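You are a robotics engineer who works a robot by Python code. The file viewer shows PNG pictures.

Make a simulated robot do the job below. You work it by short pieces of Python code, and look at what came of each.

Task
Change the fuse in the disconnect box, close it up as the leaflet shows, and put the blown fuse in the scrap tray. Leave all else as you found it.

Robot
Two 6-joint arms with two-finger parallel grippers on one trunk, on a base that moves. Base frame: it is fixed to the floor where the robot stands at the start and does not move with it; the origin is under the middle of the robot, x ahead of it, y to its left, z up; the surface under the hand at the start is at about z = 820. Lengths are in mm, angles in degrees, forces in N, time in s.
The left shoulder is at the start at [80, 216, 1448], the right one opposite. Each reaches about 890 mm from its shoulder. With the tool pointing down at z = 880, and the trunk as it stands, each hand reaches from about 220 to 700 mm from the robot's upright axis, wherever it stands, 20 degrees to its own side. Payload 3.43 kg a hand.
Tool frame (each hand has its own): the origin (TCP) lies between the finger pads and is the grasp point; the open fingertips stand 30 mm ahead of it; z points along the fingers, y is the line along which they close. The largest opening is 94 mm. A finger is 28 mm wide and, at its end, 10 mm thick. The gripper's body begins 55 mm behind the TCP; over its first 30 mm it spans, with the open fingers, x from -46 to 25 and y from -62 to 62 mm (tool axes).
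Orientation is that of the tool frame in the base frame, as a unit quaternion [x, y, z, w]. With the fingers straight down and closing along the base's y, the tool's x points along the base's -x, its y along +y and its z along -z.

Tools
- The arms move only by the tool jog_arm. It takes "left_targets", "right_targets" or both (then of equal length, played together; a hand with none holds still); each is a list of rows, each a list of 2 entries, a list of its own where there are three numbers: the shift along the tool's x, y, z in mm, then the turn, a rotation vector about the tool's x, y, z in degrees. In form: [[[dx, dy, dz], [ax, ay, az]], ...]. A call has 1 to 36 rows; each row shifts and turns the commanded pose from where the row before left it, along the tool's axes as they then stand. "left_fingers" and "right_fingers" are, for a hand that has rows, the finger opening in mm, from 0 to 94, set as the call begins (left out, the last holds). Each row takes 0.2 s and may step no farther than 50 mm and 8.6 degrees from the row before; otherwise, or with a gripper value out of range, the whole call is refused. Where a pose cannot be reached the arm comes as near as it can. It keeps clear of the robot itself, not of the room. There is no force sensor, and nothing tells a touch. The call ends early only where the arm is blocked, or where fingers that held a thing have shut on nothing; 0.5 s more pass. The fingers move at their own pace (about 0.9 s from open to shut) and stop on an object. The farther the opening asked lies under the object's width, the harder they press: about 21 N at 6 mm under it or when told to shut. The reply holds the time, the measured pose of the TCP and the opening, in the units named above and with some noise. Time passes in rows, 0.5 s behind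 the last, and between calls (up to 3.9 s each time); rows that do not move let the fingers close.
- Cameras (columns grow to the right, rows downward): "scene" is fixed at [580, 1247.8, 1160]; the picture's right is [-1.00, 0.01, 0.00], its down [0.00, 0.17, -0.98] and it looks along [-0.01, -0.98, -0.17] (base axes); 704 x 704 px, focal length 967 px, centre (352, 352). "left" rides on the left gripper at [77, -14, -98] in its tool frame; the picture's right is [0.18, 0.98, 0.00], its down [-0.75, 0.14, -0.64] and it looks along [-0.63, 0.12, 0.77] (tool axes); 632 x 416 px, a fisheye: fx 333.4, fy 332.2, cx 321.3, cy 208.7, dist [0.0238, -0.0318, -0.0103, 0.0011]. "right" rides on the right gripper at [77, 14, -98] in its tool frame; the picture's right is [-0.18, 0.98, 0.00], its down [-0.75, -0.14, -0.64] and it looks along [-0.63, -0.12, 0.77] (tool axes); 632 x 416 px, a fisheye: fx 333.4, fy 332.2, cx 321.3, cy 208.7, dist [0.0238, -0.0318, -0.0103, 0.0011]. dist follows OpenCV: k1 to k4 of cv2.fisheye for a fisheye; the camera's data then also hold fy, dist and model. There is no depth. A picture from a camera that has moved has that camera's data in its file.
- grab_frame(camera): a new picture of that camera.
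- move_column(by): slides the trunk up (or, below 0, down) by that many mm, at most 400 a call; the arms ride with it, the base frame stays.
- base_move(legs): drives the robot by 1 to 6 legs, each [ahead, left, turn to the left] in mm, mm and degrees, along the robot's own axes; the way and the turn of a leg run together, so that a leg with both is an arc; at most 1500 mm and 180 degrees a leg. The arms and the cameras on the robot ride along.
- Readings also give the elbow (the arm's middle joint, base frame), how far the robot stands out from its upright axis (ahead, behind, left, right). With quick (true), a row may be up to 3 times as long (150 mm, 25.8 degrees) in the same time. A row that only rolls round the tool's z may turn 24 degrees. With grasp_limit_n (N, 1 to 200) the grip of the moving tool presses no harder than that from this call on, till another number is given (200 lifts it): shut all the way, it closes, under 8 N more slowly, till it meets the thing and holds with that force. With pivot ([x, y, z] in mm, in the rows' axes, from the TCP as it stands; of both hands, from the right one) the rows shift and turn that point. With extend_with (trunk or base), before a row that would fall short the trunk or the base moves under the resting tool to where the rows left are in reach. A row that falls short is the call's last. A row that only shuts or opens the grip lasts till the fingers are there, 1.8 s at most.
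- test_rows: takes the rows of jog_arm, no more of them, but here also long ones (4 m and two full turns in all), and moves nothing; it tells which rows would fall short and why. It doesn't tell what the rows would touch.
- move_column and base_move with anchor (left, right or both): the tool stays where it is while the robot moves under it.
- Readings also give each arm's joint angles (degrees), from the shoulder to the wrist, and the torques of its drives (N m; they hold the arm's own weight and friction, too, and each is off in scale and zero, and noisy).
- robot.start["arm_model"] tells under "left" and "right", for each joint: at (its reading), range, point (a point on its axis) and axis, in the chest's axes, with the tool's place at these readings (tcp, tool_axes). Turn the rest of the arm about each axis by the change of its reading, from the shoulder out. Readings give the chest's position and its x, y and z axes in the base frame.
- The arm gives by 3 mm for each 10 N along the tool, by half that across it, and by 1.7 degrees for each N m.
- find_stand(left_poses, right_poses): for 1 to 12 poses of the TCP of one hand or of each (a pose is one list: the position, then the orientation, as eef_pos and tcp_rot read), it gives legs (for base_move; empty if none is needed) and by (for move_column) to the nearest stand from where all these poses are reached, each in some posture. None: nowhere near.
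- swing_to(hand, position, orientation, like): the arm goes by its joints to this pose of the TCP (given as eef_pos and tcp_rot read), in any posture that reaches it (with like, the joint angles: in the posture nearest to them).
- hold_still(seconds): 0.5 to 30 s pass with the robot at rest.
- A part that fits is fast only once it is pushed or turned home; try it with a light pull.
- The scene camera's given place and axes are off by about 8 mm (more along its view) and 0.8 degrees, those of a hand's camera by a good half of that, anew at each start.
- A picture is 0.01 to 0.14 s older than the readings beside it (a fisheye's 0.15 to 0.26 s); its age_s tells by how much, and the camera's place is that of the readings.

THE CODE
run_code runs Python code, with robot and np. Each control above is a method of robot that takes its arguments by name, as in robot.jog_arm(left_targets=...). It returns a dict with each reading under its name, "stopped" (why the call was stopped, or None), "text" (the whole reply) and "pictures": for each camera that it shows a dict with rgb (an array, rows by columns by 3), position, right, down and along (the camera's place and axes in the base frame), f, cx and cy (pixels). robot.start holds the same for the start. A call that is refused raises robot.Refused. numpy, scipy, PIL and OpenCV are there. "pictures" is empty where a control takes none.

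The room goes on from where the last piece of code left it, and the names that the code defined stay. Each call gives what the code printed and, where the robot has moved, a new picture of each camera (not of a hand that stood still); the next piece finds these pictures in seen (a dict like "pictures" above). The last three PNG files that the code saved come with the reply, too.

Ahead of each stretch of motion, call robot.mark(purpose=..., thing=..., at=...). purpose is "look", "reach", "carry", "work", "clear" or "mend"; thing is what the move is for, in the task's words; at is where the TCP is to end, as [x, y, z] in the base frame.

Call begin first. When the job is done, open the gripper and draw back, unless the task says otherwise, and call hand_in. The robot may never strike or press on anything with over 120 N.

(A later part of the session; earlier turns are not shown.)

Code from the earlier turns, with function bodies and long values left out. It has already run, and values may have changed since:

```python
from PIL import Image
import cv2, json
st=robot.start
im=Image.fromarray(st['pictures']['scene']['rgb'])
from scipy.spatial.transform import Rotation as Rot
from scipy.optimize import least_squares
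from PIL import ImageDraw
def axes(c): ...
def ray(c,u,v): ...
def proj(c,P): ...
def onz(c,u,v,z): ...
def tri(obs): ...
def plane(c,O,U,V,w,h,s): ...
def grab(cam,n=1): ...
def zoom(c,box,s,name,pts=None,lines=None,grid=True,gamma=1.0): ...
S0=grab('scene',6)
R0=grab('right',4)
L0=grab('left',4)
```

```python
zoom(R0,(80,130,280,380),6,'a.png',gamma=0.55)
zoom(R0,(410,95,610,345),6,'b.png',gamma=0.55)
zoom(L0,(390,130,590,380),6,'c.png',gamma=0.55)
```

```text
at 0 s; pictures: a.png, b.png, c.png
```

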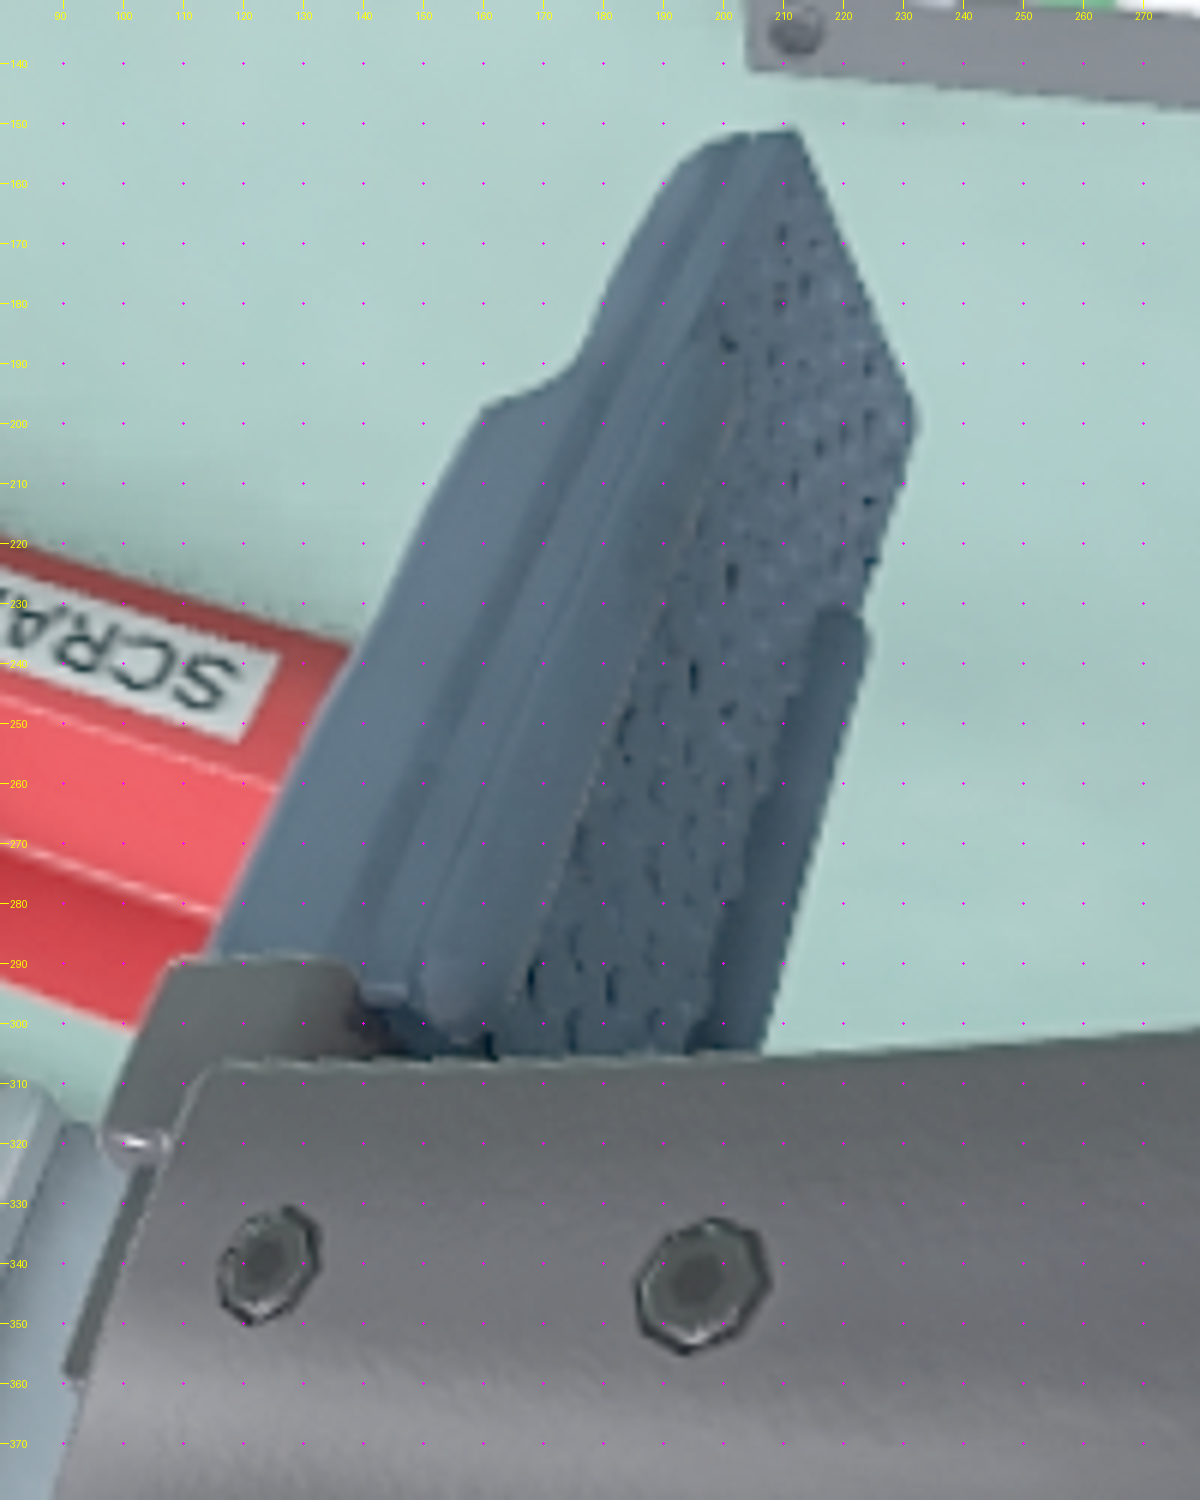

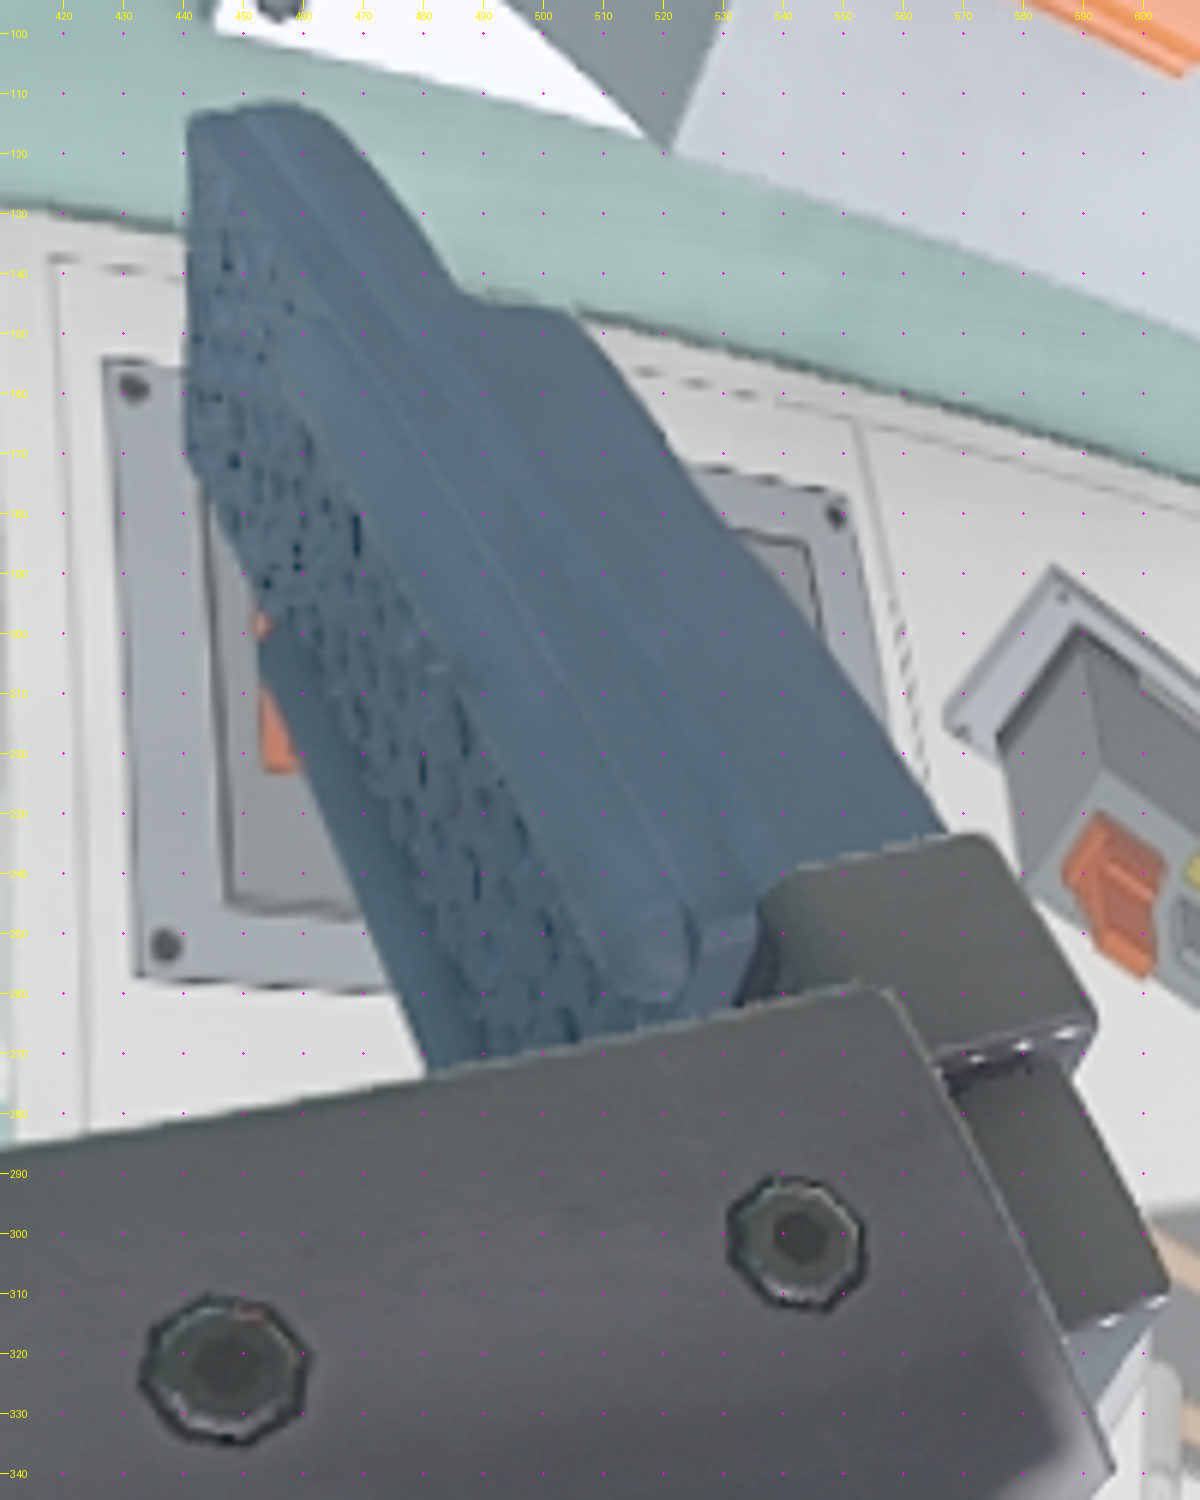

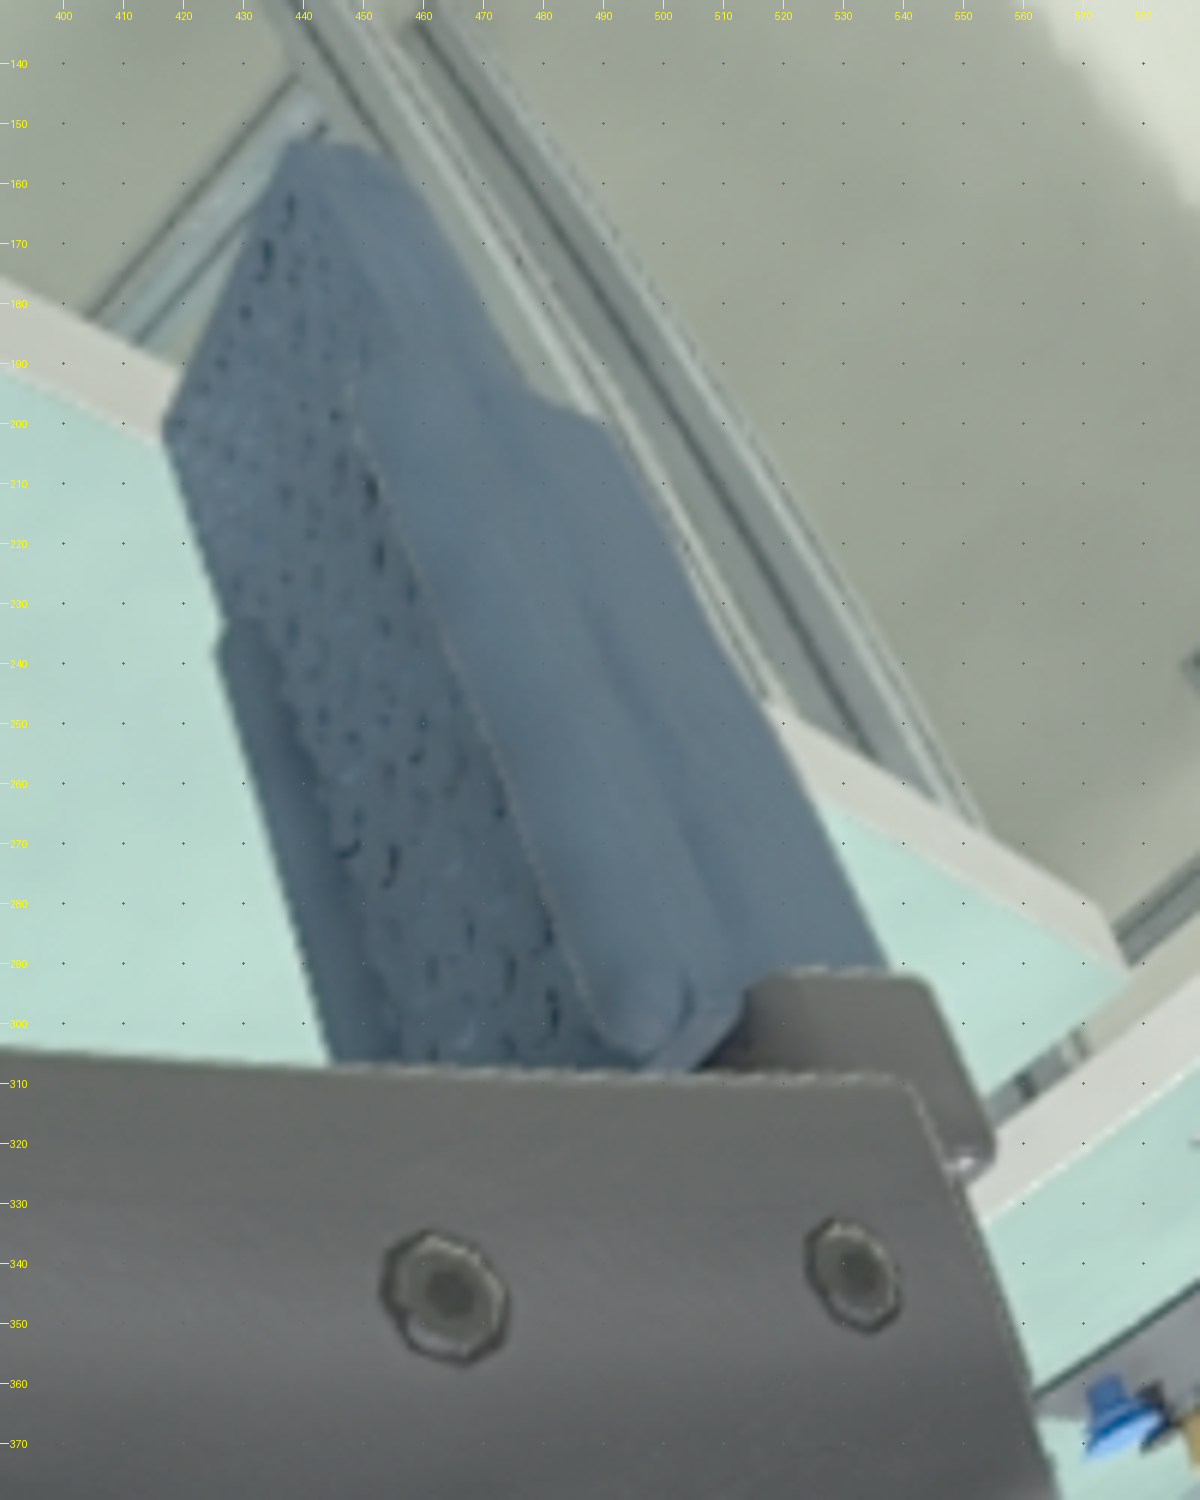

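```python
def poseof(r,h): return np.array(r[h+'_eef_pos'],float),Rot.from_quat(r[h+'_tcp_rot']).as_matrix()
# nominal mounts
MT={}
for h,c in (('left',L0),('right',R0)):
    p,R=poseof(st,h); MT[h]=(R.T@(c['position']-p),axes(c)@R); print(h,MT[h][0],MT[h][1].round(4).tolist())
r=robot.grab_frame(camera='right'); print(r['text'])
# leaflet homography
src=np.float32([[-26.5,240],[182,218.5],[292,425],[128,517]])
Hm=cv2.getPerspectiveTransform(src,np.float32([[20,20],[1480,20],[1480,1060],[20,1060]]))
Image.fromarray(cv2.warpPerspective(S0['rgb'],Hm,(1500,1080),flags=cv2.INTER_CUBIC)).save('a.png')
zoom(L0,(60,90,260,350),6,'b.png',gamma=0.55)
```

```text
left [ 77.   -13.71 -96.73] [[0.1836, 0.9829, 0.0032], [-0.7535, 0.1428, -0.6417], [-0.6313, 0.1155, 0.7669]]
right [ 76.    13.79 -97.27] [[-0.1859, 0.9826, 0.0022], [-0.753, -0.1411, -0.6427], [-0.6312, -0.121, 0.7662]]
taken
at 0 s; pictures: a.png, b.png
```

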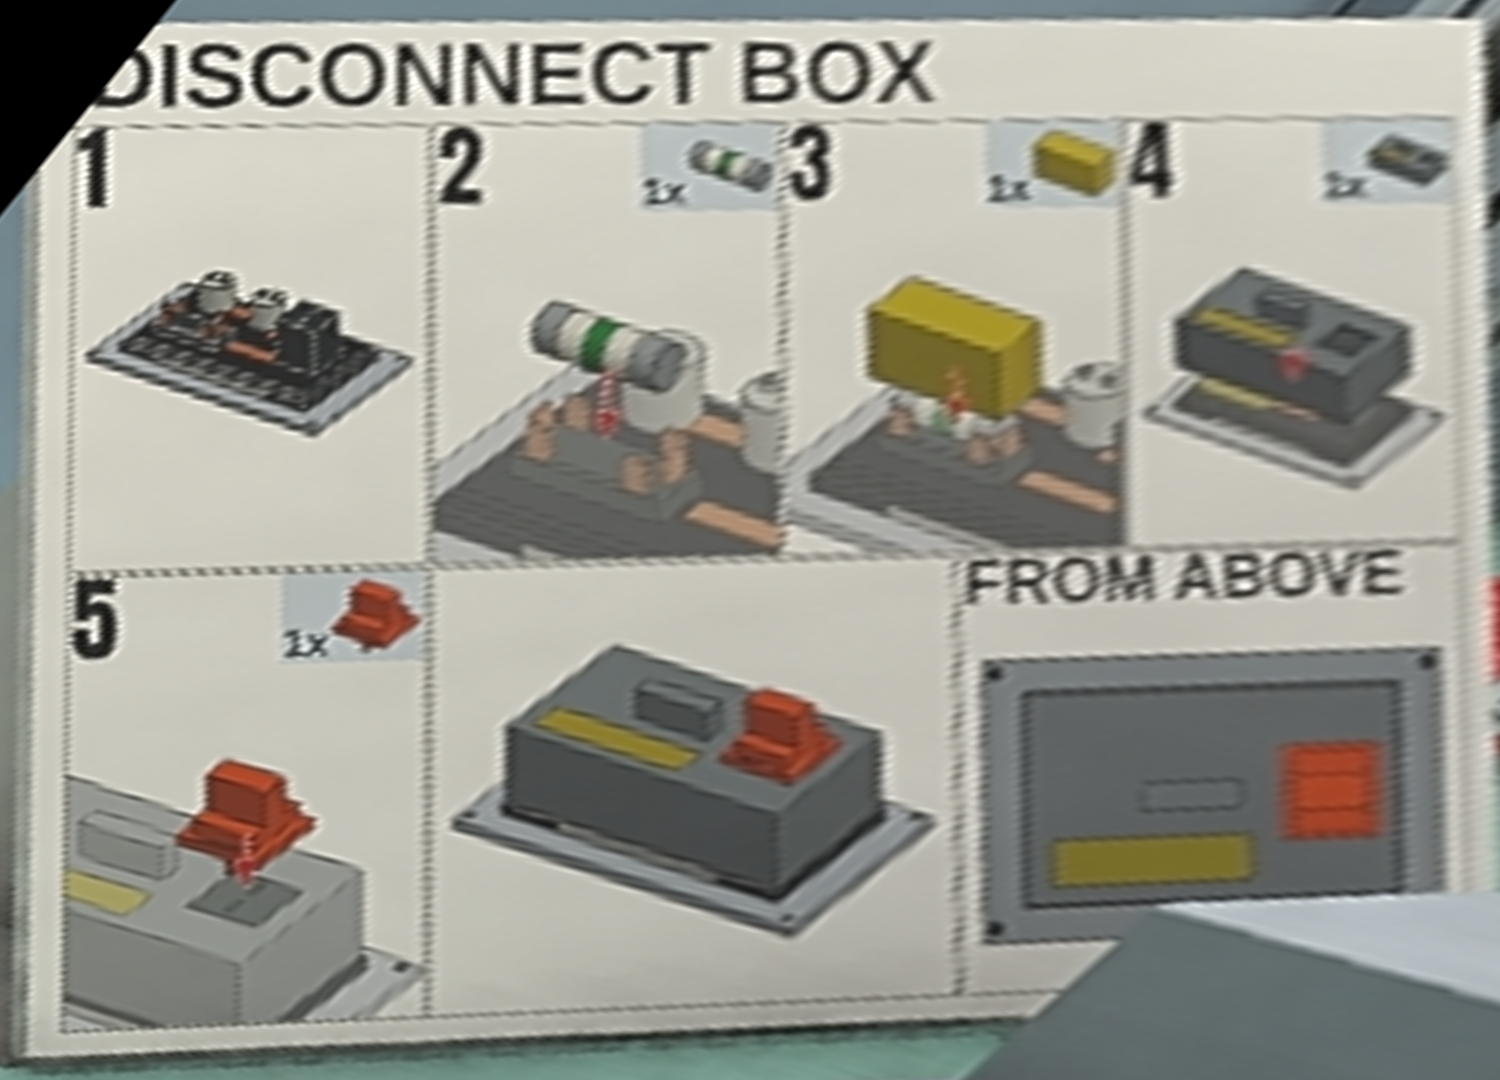

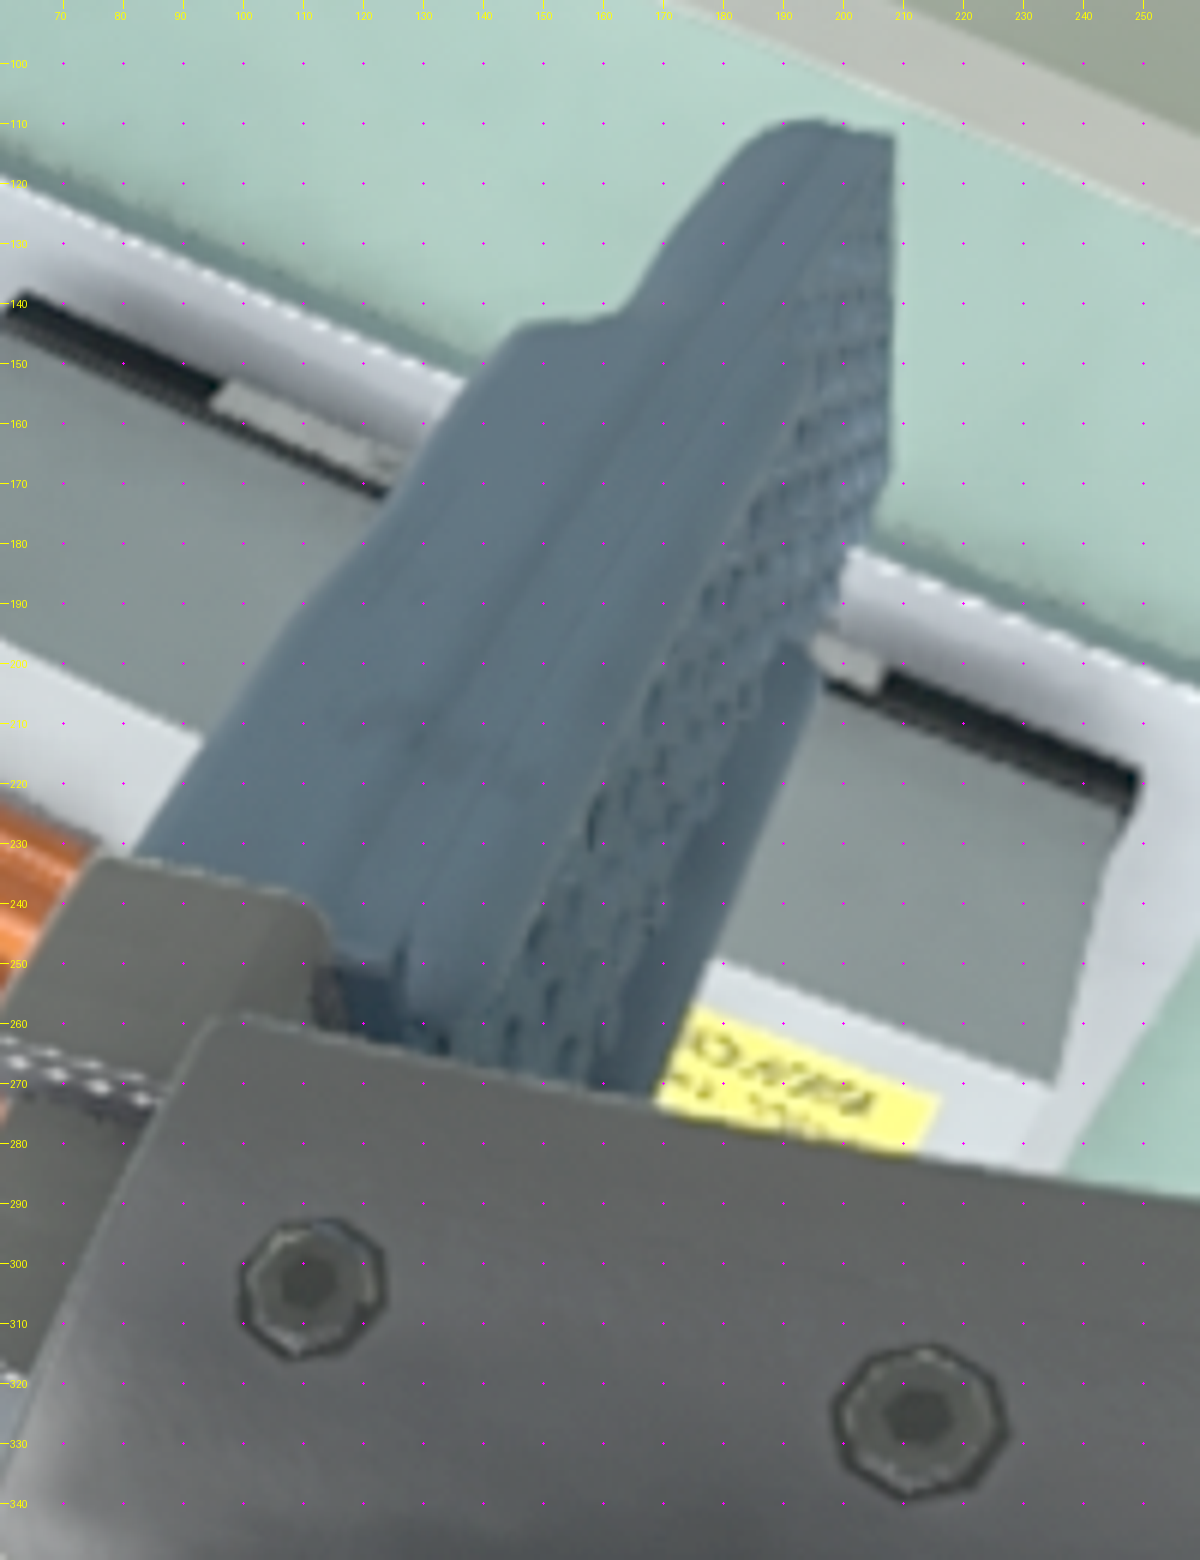

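```python
print(r.keys())
# nominal mount (symmetrised)
Mr=(MT['right'][1]+MT['left'][1]*np.array([[-1,1,-1],[1,-1,1],[1,-1,1]]))/2
U_,_,V_=np.linalg.svd(Mr);Mr=U_@V_
NOM={'right':(np.array([76.8,13.8,-97.6]),Mr),'left':(np.array([76.8,-13.8,-97.6]),Mr*np.array([[-1,1,-1],[1,-1,1],[1,-1,1]]))}
def toolpose(c,h):
    R=axes(c).T@NOM[h][1]; U_,_,V_=np.linalg.svd(R);R=U_@V_
    return c['position']-R@NOM[h][0],R
def corr(c,o):
    A=axes(c); d=dict(c); d['position']=c['position']+A.T@o[:3]
    B=Rot.from_rotvec(np.radians(o[3:6])).as_matrix().T@A
    d['right'],d['down'],d['along']=B; return d
S0['n']='scene';R0['n']='right';L0['n']='left'
PAR={} # name:(init,prior sigma)
def par(n,v,s=1e3): PAR[n]=(np.atleast_1d(np.array(v,float)),np.ones(np.size(v))*s)
par('scene',np.zeros(6),np.array([6,6,12,.7,.7,.7]));par('left',np.zeros(6),np.array([3,3,4,.4,.4,.4]));par('right',np.zeros(6),np.array([3,3,4,.4,.4,.4]))
par('box',[590,150,-19]);par('plate',[75,120,828]);par('zt',[820],5);par('cov',[55,100,895]);par('scr',[68,113,829]);par('zcb',[838])
par('tip',[14,50,30],np.array([.5,4,1]));par('gs',[25,20,45,-60]);par('gb',[25,50,-50])
def Bx(p,u,v,z,k='box'):
    x,y,a=p[k][:3];a=np.radians(a);return np.array([x+u*np.cos(a)-v*np.sin(a),y+u*np.sin(a)+v*np.cos(a),z])
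OBS=[]
def ob(c,f,u,v,s=.6): OBS.append((c,f,np.array([u,v]),s))
def rect(n,su,sv,z=None,k='box'): return lambda p:Bx(p,su*p[n][0],sv*p[n][1],p[n][2] if z is None else p[z][0],k)
def tl(c,h,f):
    t,R=toolpose(c,h); return lambda p:t+R@np.array(f(p))
for a in [(1,1,220.5,474),(-1,1,360.5,488.5),(-1,-1,419.5,426)]: ob(S0,rect('plate',*a[:2]),*a[2:])
for a in [(1,1,220.5,480),(-1,1,360.5,495),(-1,-1,419.5,431)]: ob(S0,rect('plate',*a[:2],'zt'),*a[2:],1)
for c,a in [(S0,(1,1,229.5,471.7)),(S0,(-1,1,356,484.7)),(S0,(-1,-1,412,425.8)),(L0,(-1,-1,53,123.5)),(L0,(-1,1,269.3,216.3)),(R0,(1,-1,456.5,93.3))]: ob(c,rect('scr',*a[:2]),*a[2:],.4)
for c,a in [(S0,(1,1,246.5,409.7)),(S0,(-1,1,350,418)),(S0,(-1,-1,399.3,377)),(S0,(1,-1,311,371)),(L0,(-1,-1,27.5,179.5)),(L0,(-1,1,235.5,271)),(R0,(1,-1,521.3,120.5))]: ob(c,rect('cov',*a[:2]),*a[2:])
for a in [(1,1,246.7,459.5),(-1,1,350,470.5)]: ob(S0,rect('cov',*a[:2],'zcb'),*a[2:])
for c,a in [(L0,(-1,-1,49,114.5)),(L0,(-1,1,280,212.5)),(R0,(1,-1,445,100))]: ob(c,rect('plate',*a[:2]),*a[2:])
for c,h,T,Sc,Bo in [(R0,'right',[(1,-1,212,150.5),(-1,-1,233,199),(1,1,440.5,113),(-1,1,440,170)],[(123.7,340.2),(195.5,343.3),(447.5,322.3),(543,300.7)],[(113.5,307),(557,258)]),
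                    (L0,'left',[(1,1,437.3,152.5),(-1,1,416,201),(1,-1,208.7,111.5),(-1,-1,208,169)],[(110.7,303.5),(212.5,325.3),(464.3,345.3),(532,341.7)],[(95,258),(541,309)])]:
    for sx,sy,u,v in T: ob(c,tl(c,h,lambda p,sx=sx,sy=sy:p['tip']*[sx,sy,1]),u,v,.8)
    for (s,i),(u,v) in zip([(-1,2),(-1,1),(1,1),(1,2)],Sc): ob(c,tl(c,h,lambda p,s=s,i=i:[p['gs'][0],s*p['gs'][i],p['gs'][3]]),u,v,.5)
    for s,(u,v) in zip([-1,1],Bo): ob(c,tl(c,h,lambda p,s=s:p['gb']*[1,s,1]),u,v,1)
ob(S0,tl(L0,'left',lambda p:[0,p['tip'][1]+7,p['tip'][2]]),512.1,389.3,.8)
ob(S0,tl(L0,'left',lambda p:[-14,-p['tip'][1],p['tip'][2]]),481.2,366.7,.8)
ob(S0,tl(R0,'right',lambda p:[0,p['tip'][1]+7,p['tip'][2]]),328.7,322.3,.8)
P={}
def solve(show=1.5):
    global P
    ks=list(PAR); idx=np.cumsum([0]+[len(PAR[k][0]) for k in ks])
    un=lambda x:{k:x[idx[i]:idx[i+1]] for i,k in enumerate(ks)}
    def res(x):
        p=un(x); cc={}; out=[]
        for c,f,uv,s in OBS:
            if id(c) not in cc:
                cc[id(c)]=corr(c,p[c['n']]+(p[c['own']] if 'own' in c else 0))
            out.append((proj(cc[id(c)],f(p))-uv)/s)
        for k in ks: out.append((p[k]-PAR[k][0])/PAR[k][1])
        return np.concatenate(out)
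    x0=np.concatenate([P.get(k,PAR[k][0]) for k in ks])
    s=least_squares(res,x0,loss='soft_l1',f_scale=2,x_scale='jac'); P=un(s.x)
    sd=un(np.sqrt(np.diag(np.linalg.inv(s.jac.T@s.jac))))
    for k in ks: print(k,P[k],'+-',sd[k])
    rr=s.fun[:2*len(OBS)].reshape(-1,2); print('rms',np.sqrt((rr**2).mean()))
    for i,(o,e) in enumerate(zip(OBS,rr)):
        if np.abs(e*o[3]).max()>show: print(i,o[0]['n'],o[2],e*o[3])
def C(c): return corr(c,P[c['n']]+(P[c['own']] if c.get('own') in P else 0))
solve()
```

```text
dict_keys(['stopped', 'text', 'taken', 'pictures'])
scene [-3.41  3.49  0.05 -0.98 -0.25 -0.15] +- [2.5  2.35 3.49 0.11 0.12 0.12]
left [-1.2  -0.85  8.57 -0.15  0.38 -0.52] +- [0.42 0.78 1.29 0.16 0.16 0.07]
right [-2.74 -0.73  7.65 -0.18  0.05 -0.13] +- [0.35 0.79 1.31 0.2  0.15 0.09]
box [601.96 144.69 -17.88] +- [0.59 0.41 0.15]
plate [ 79.7  129.18 827.22] +- [0.4  0.41 1.24]
zt [820.43] +- [1.37]
cov [ 59.19 103.64 895.17] +- [0.33 0.36 1.19]
scr [ 71.95 121.79 828.41] +- [0.34 0.32 1.22]
zcb [837.54] +- [1.31]
tip [13.87 48.22 29.21] +- [0.18 0.4  1.01]
gs [ 24.26  21.96  39.96 -65.44] +- [0.91 0.51 0.91 1.21]
gb [ 23.94  47.47 -56.81] +- [0.97 1.05 1.3 ]
rms 0.43616369344596606
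at 0 s; pictures: none, as the robot has not moved
```

```python
def toB(X,k='box'):
    x,y,a=P[k][:3];a=np.radians(a);d=np.array(X,float)-[x,y,0]
    return np.array([d[0]*np.cos(a)+d[1]*np.sin(a),-d[0]*np.sin(a)+d[1]*np.cos(a),d[2]])
def B(u,v,z,k='box'): return Bx(P,u,v,z,k)
s,l,r_=C(S0),C(L0),C(R0)
def pr(n,X): print(n,X,'box',toB(X))
for uv in [(290,704),(400,549),(500,408)]: pr('edge',onz(s,*uv,820))
for uv in [(30,37),(250,125),(410,200)]: pr('edgeL',onz(l,*uv,820))
pr('leaflet front left',onz(s,128,519,820)); pr('leaflet front right',onz(r_,407,129,820));pr('leaflet back right',onz(r_,360,275,820))
pr('newfuse',onz(r_,259.5,116,842))
for uv in [(201.5,65),(332,75.5),(320.5,152),(204.5,141)]: pr('holder',onz(r_,*uv,825))
X,e=tri([(s,290,335),(r_,41,231)]);pr('tray top corner',X);print(e)
X,e=tri([(s,290,356),(r_,54,212)]);pr('tray bottom corner',X);print(e)
pr('tray b',onz(r_,54,212,820));pr('tray b2',onz(r_,137,237,820));pr('tray far',onz(r_,61,286,855))
def boxl(u0,u1,v0,v1,z0,z1,k='box'):
    L=[[B(u,v,z,k) for u,v in [(u0,v0),(u1,v0),(u1,v1),(u0,v1),(u0,v0)]] for z in (z0,z1)]
    return L+[[B(u,v,z0,k),B(u,v,z1,k)] for u in (u0,u1) for v in (v0,v1)]
Ls=boxl(-59.2,59.2,-103.6,103.6,837.5,895.2)+boxl(-7,7,-14,36,895,913)+boxl(-9,9,-80,-48,910,932)+boxl(-24,24,-88,-40,897,901)
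zoom(s,(210,330,430,500),7,'a.png',lines=Ls)
zoom(r_,(420,0,632,170),7,'b.png',lines=Ls)
a=np.radians(P['box'][2]);Uv=np.array([np.cos(a),np.sin(a),0]);Vv=np.array([-np.sin(a),np.cos(a),0])
ims=[plane(c,B(450,600,820),-Vv,-Uv,1400,700,1) for c in (r_,s)]
Image.fromarray(np.vstack(ims)).save('c.png')
```

```text
edge [617.71 686.99 820.  ] box [-151.46  520.95  820.  ]
edge [533.42 434.68 820.  ] box [-154.24  254.95  820.  ]
edge [363.28 -74.87 820.  ] box [-159.77 -282.22  820.  ]
edgeL [403.87  19.92 820.  ] box [-150.23 -179.55  820.  ]
edgeL [481.1  255.72 820.  ] box [-149.11   68.57  820.  ]
edgeL [530.75 413.66 820.  ] box [-150.33  234.13  820.  ]
leaflet front left [792.23 359.28 820.  ] box [115.22 262.63 820.  ]
leaflet front right [664.43 -34.17 820.  ] box [ 114.36 -151.05  820.  ]
leaflet back right [848.88 -94.68 820.  ] box [ 308.47 -152.03  820.  ]
newfuse [ 622.15 -146.27  842.  ] box [ 108.53 -270.71  842.  ]
holder [ 575.98 -183.55  825.  ] box [  76.02 -320.37  825.  ]
holder [606.99 -88.61 825.  ] box [  76.39 -220.49  825.  ]
holder [ 671.65 -109.49  825.  ] box [ 144.34 -220.52  825.  ]
holder [ 640.46 -204.73  825.  ] box [ 143.89 -320.73  825.  ]
tray top corner [ 679.48 -452.78  858.15] box [ 257.17 -544.83  858.15]
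[array([0.2, 0. ]), array([0.1, 0.2])]
tray bottom corner [ 680.73 -458.12  819.32] box [ 260.   -549.53  819.32]
[array([-0.1, -0.2]), array([ 0.1, -0.3])]
tray b [ 680.75 -457.75  820.  ] box [ 259.9  -549.17  820.  ]
tray b2 [ 741.07 -343.97  820.  ] box [ 282.38 -422.37  820.  ]
tray far [ 785.7  -520.91  855.  ] box [ 379.17 -577.07  855.  ]
at 0 s; pictures: a.png, b.png, c.png
```

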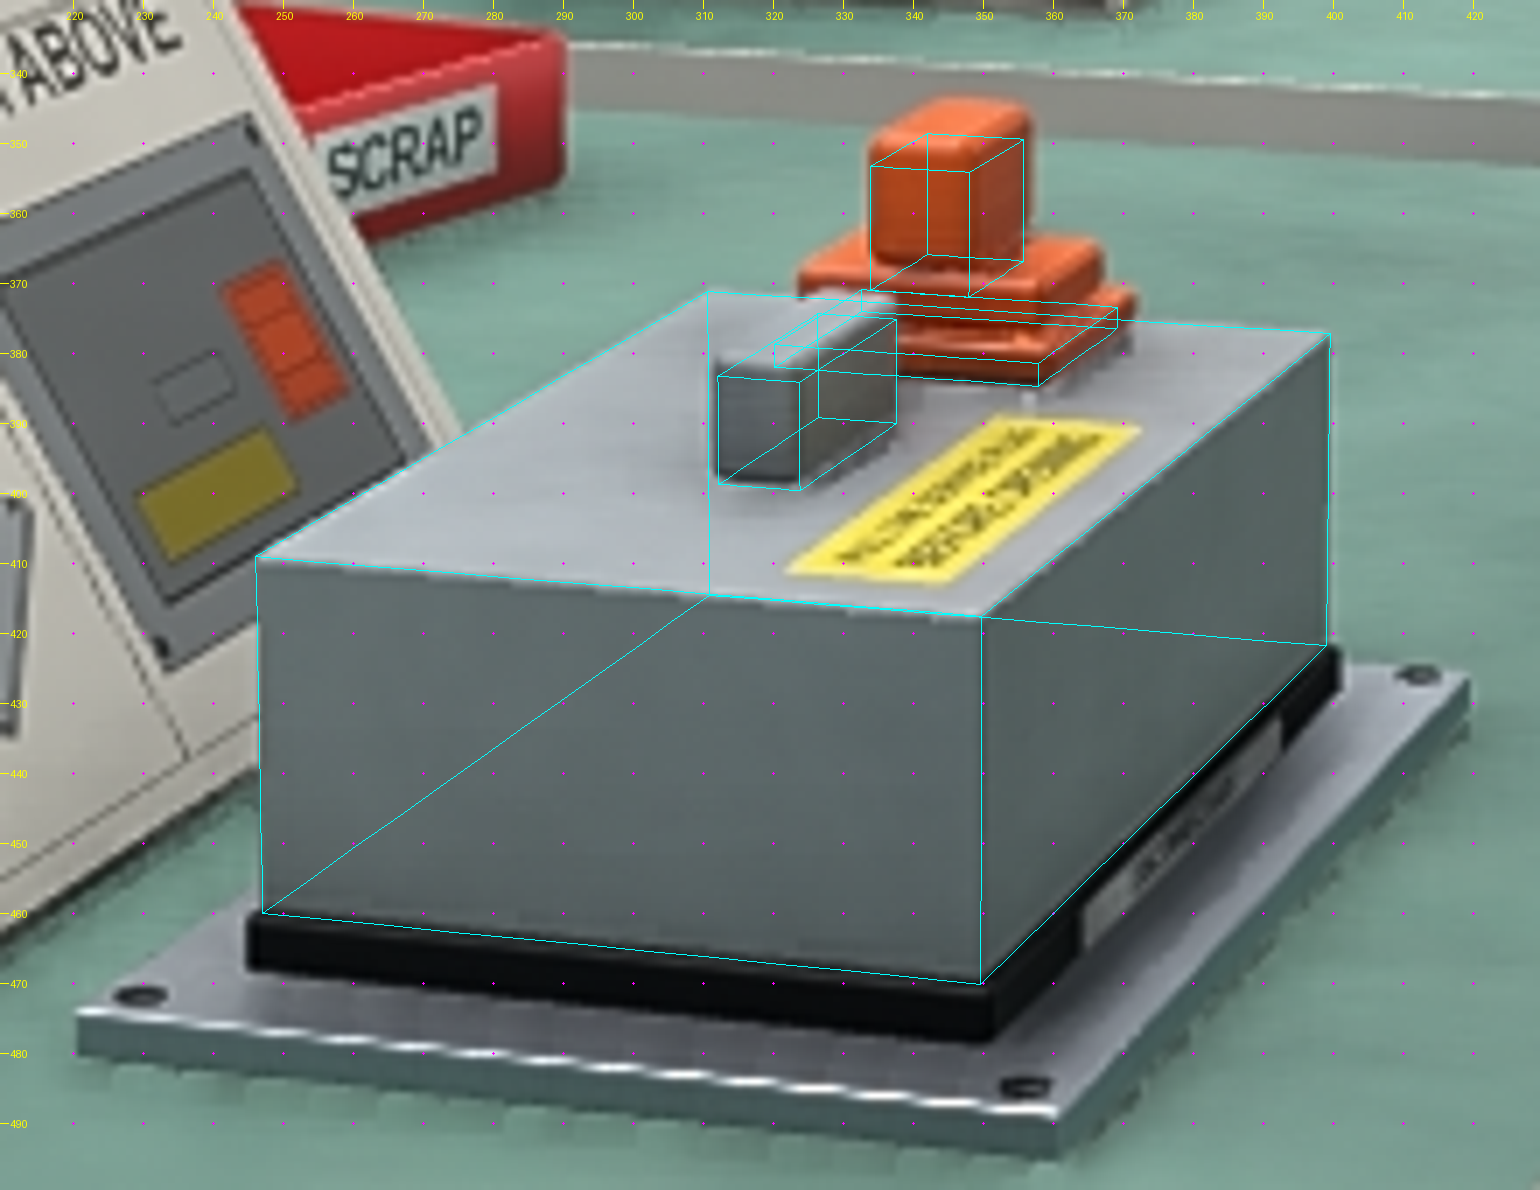

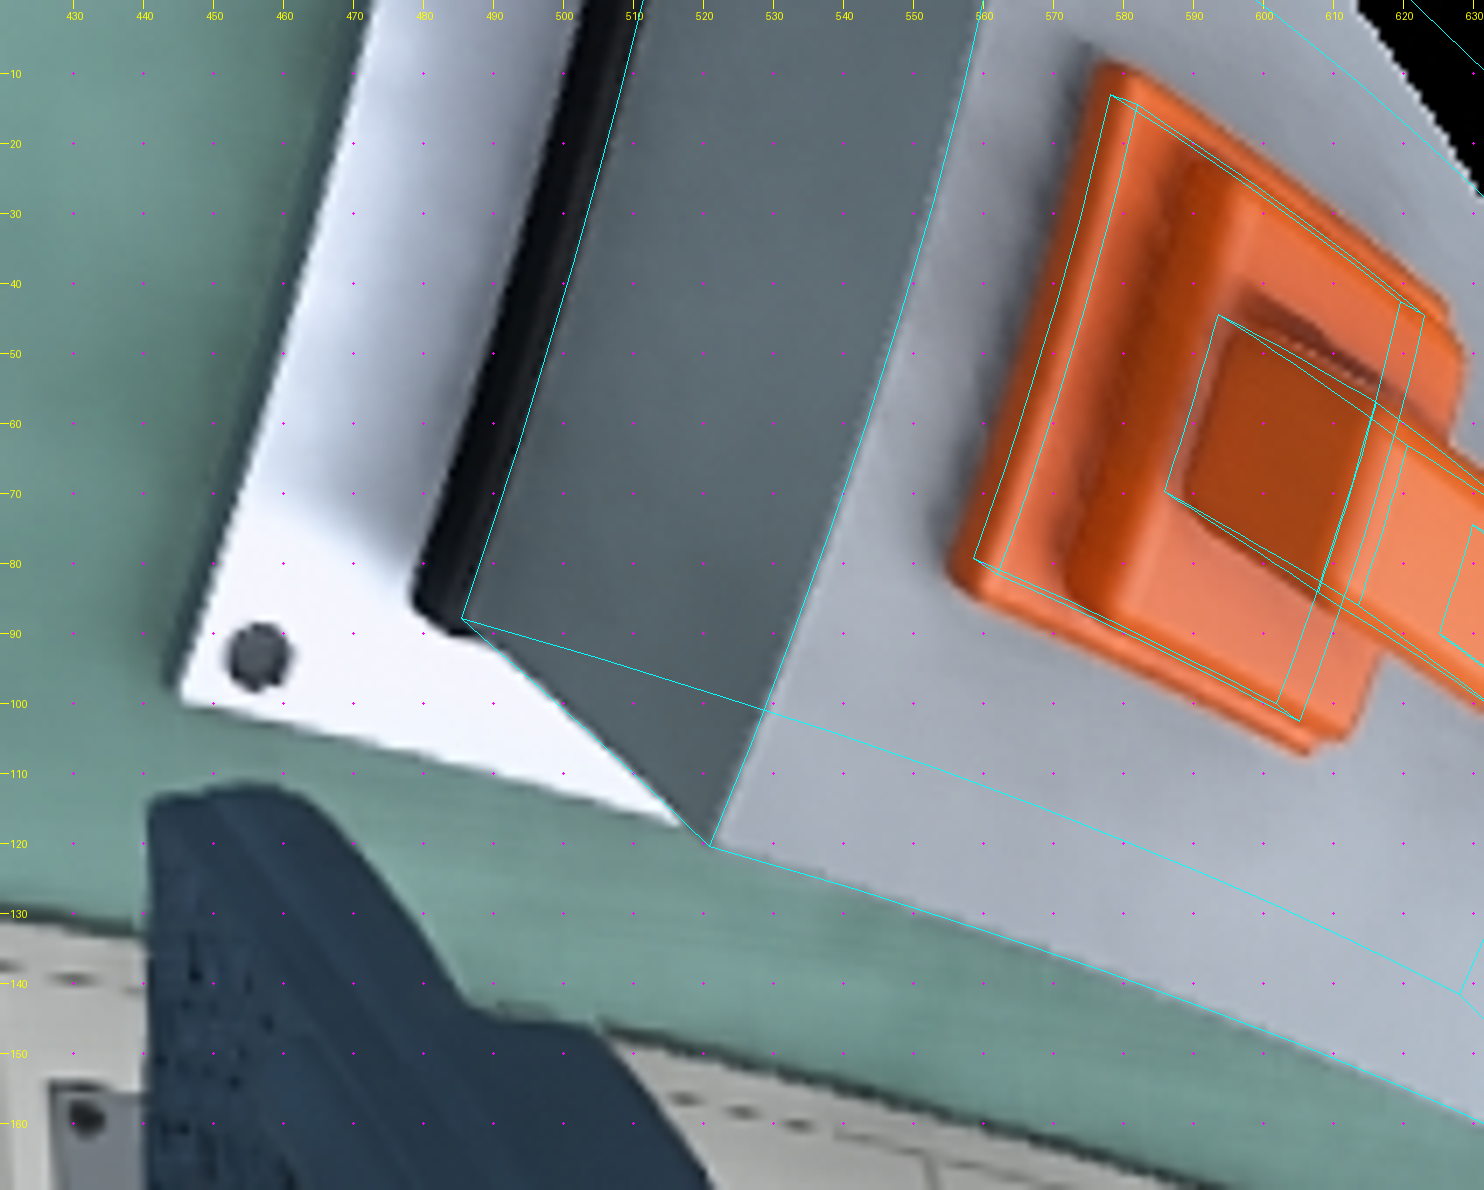

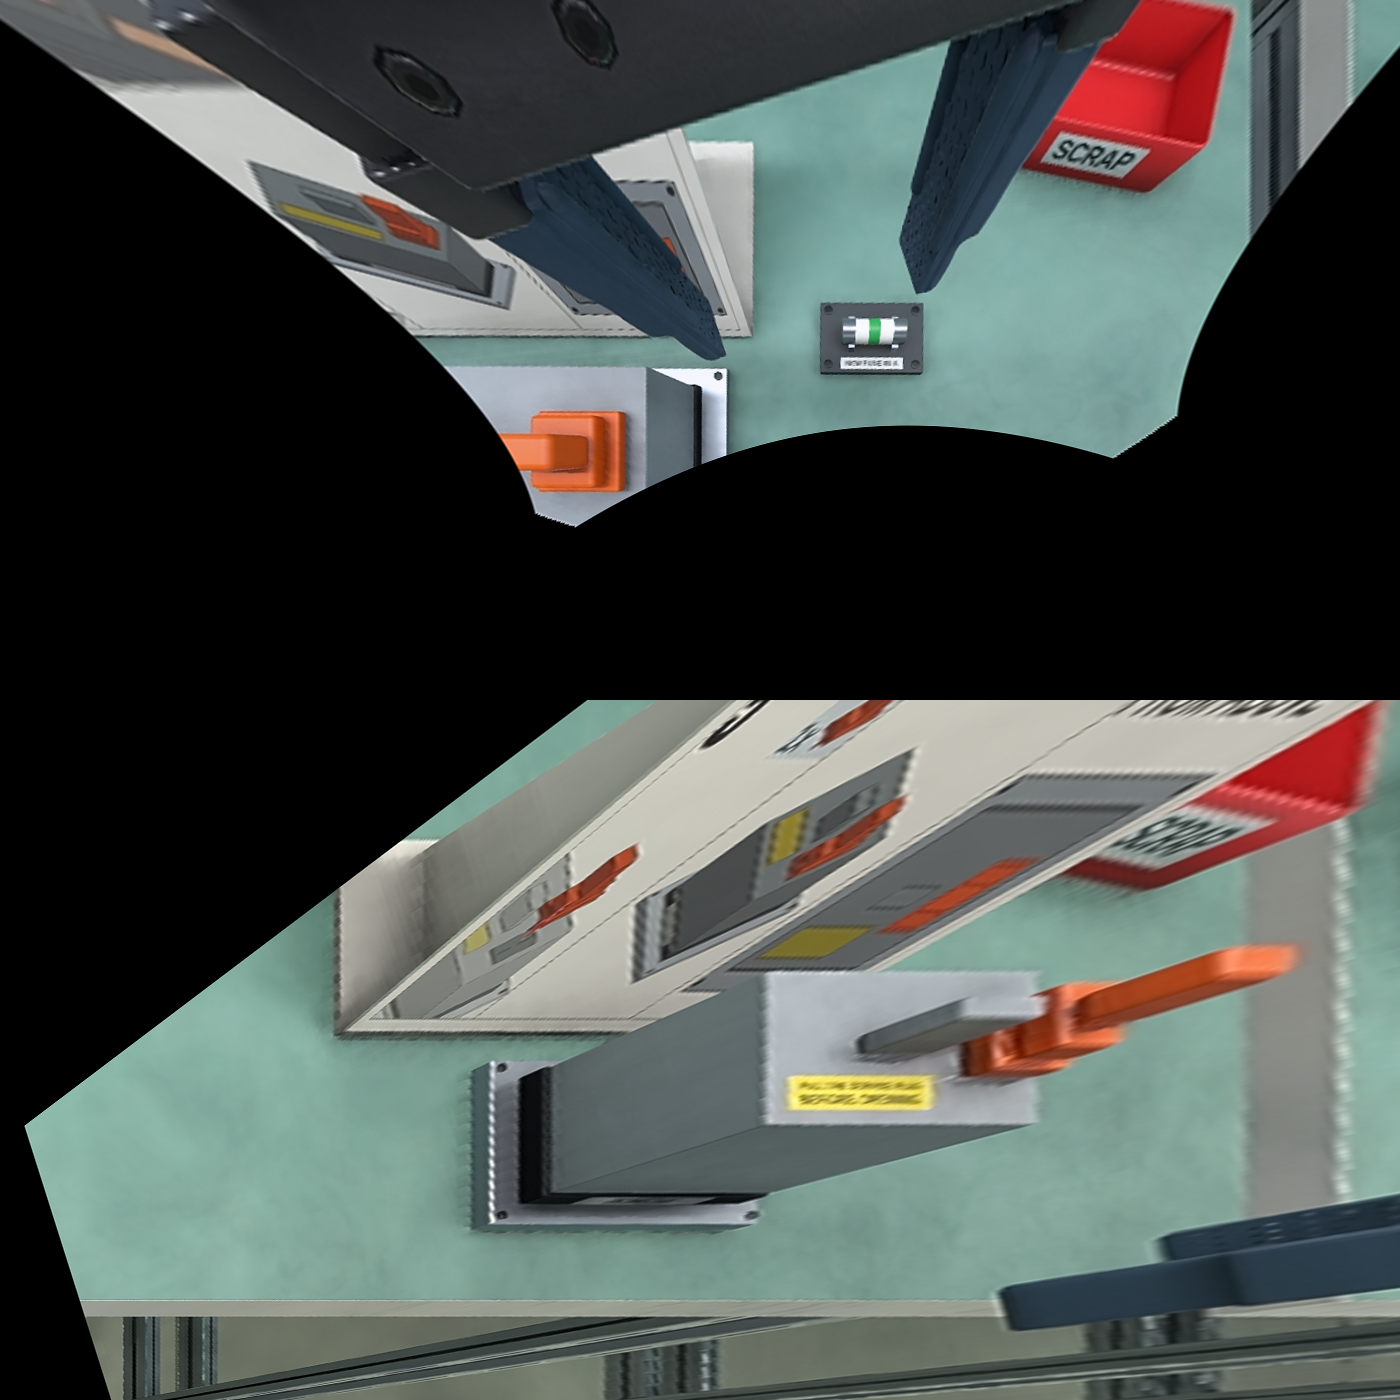

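```python
from scipy.spatial.transform import Slerp
def Rdown(head):
    a=np.radians(head);x=np.array([np.cos(a),np.sin(a),0]);z=np.array([0,0,-1.]);return np.array([x,np.cross(z,x),z]).T
def mkrows(p0,R0_,wps,v=35,w=7.5,blend=30,nmin=1,ramp=2.0):
    Ps=[np.array(p0,float)]+[np.array(a[0],float) for a in wps]; Rs=[R0_]
    for a in wps: Rs.append(Rs[-1] if a[1] is None else a[1])
    rs=Rot.from_matrix(np.array(Rs))
    vs=[a[2] if len(a)>2 else v for a in wps]
    L=[np.linalg.norm(b-a) for a,b in zip(Ps[:-1],Ps[1:])]
    T=np.cumsum([0]+[max(L[i]/vs[i],np.degrees((rs[i].inv()*rs[i+1]).magnitude())/w,1e-3) for i in range(len(L))])
    sl=Slerp(T,rs)
    lin=lambda t:np.array([np.interp(t,T,[p[k] for p in Ps]) for k in range(3)])
    def pos(t):
        for i in range(1,len(T)-1):
            a=T[i]-(T[i]-T[i-1])*min(.5,blend/max(L[i-1],1e-6)); b=T[i]+(T[i+1]-T[i])*min(.5,blend/max(L[i],1e-6))
            if a<t<b:
                s=np.interp(t,[a,T[i],b],[0,.5,1]); return (1-s)**2*lin(a)+2*s*(1-s)*Ps[i]+s*s*lin(b)
        return lin(t)
    n=nmin
    while True:
        sp=np.minimum(1,np.minimum(np.arange(n)+1,n-np.arange(n))/(ramp+1))
        if sp.sum()>=T[-1]: break
        n+=1
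    ts=np.minimum(np.cumsum(sp)/sp.sum()*T[-1],T[-1])
    rows=[];p,R=Ps[0],Rs[0]
    for t in ts:
        q,Q=pos(t),sl(t).as_matrix()
        rows.append([(R.T@(q-p)).tolist(),np.degrees(Rot.from_matrix(R.T@Q).as_rotvec()).tolist()]);p,R=q,Q
    return rows,(p,R)
CMD={'left':(np.array([425.3,305.2,978.]),Rdown(180)),'right':(np.array([603.8,-92.6,978.]),Rdown(180))}
def status(r,hs=('left','right')):
    print('t',r['clock'],'stopped',r['stopped'],'chest',r['chest position'])
    for h in hs:
        p,R=poseof(r,h); e=np.degrees(Rot.from_matrix(CMD[h][1].T@R).as_rotvec())
        print(h,'box',toB(p),'cmd',toB(CMD[h][0]),'roterr',e,'open',r[h+'_opening'],'\n  q',r[h+'_joint angles'],'tau',r[h+'_joint torques'])
def go(h,wps,fingers=None,pad=0,test=False,lim=None,**kw):
    global last
    rows,end=mkrows(*CMD[h],wps,**kw); rows+= [[[0,0,0],[0,0,0]]]*pad
    args={h+'_targets':rows}
    if test: print(len(rows),robot.test_rows(**args)['text']); return
    if fingers is not None: args[h+'_fingers']=fingers
    if lim is not None: args['grasp_limit_n']=lim
    last=robot.jog_arm(**args); CMD[h]=end; status(last,(h,))
    if last['stopped']: print(last['text'])
    return last
def grip(h,f,lim=None):
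    global last
    args={h+'_targets':[[[0,0,0],[0,0,0]]],h+'_fingers':f}
    if lim is not None: args['grasp_limit_n']=lim
    last=robot.jog_arm(**args); status(last,(h,)); return last
YAW=P['box'][2]
RL=Rdown(YAW+90); RR=Rdown(YAW+270)
O=B(-425,-230,0); psi=7
Rz=lambda a:Rot.from_euler('z',a,degrees=True).as_matrix()
print('stand',O)
ready=Rz(-psi)@(B(-20,-300,980)-O); print('ready in robot frame',ready)
go('right',[(ready,Rz(-psi)@RR)],test=True)
q=lambda p,R:list(p)+list(Rot.from_matrix(R).as_quat())
print(robot.find_stand(left_poses=[q(B(0,-64,947),RL),q(B(0,-64,1005),RL)],right_poses=[q(B(-15,55,870),RR),q(B(0,11,1000),RR),q(B(108,-271,865),RR),q(B(325,-485,870),RR),q(B(-10,-260,910),RR)])['text'])
zoom(s,(400,350,704,704),4,'a.png',lines=[[B(-150,-640,820),B(-150,-640,0)],[B(-150,-640,0),B(-150,500,0)],[[0,0,0],[0,0,1400]],[[250,0,0],[250,0,820]]])
```

```text
stand [126.88  56.25   0.  ]
ready in robot frame [ 337.98 -233.87  980.  ]
11 every row is in reach
legs: [[150.0, 0.0, 0.0], [0.0, 0.0, 15.0]]
by: 0.0
at 0 s; pictures: scene, a.png
```

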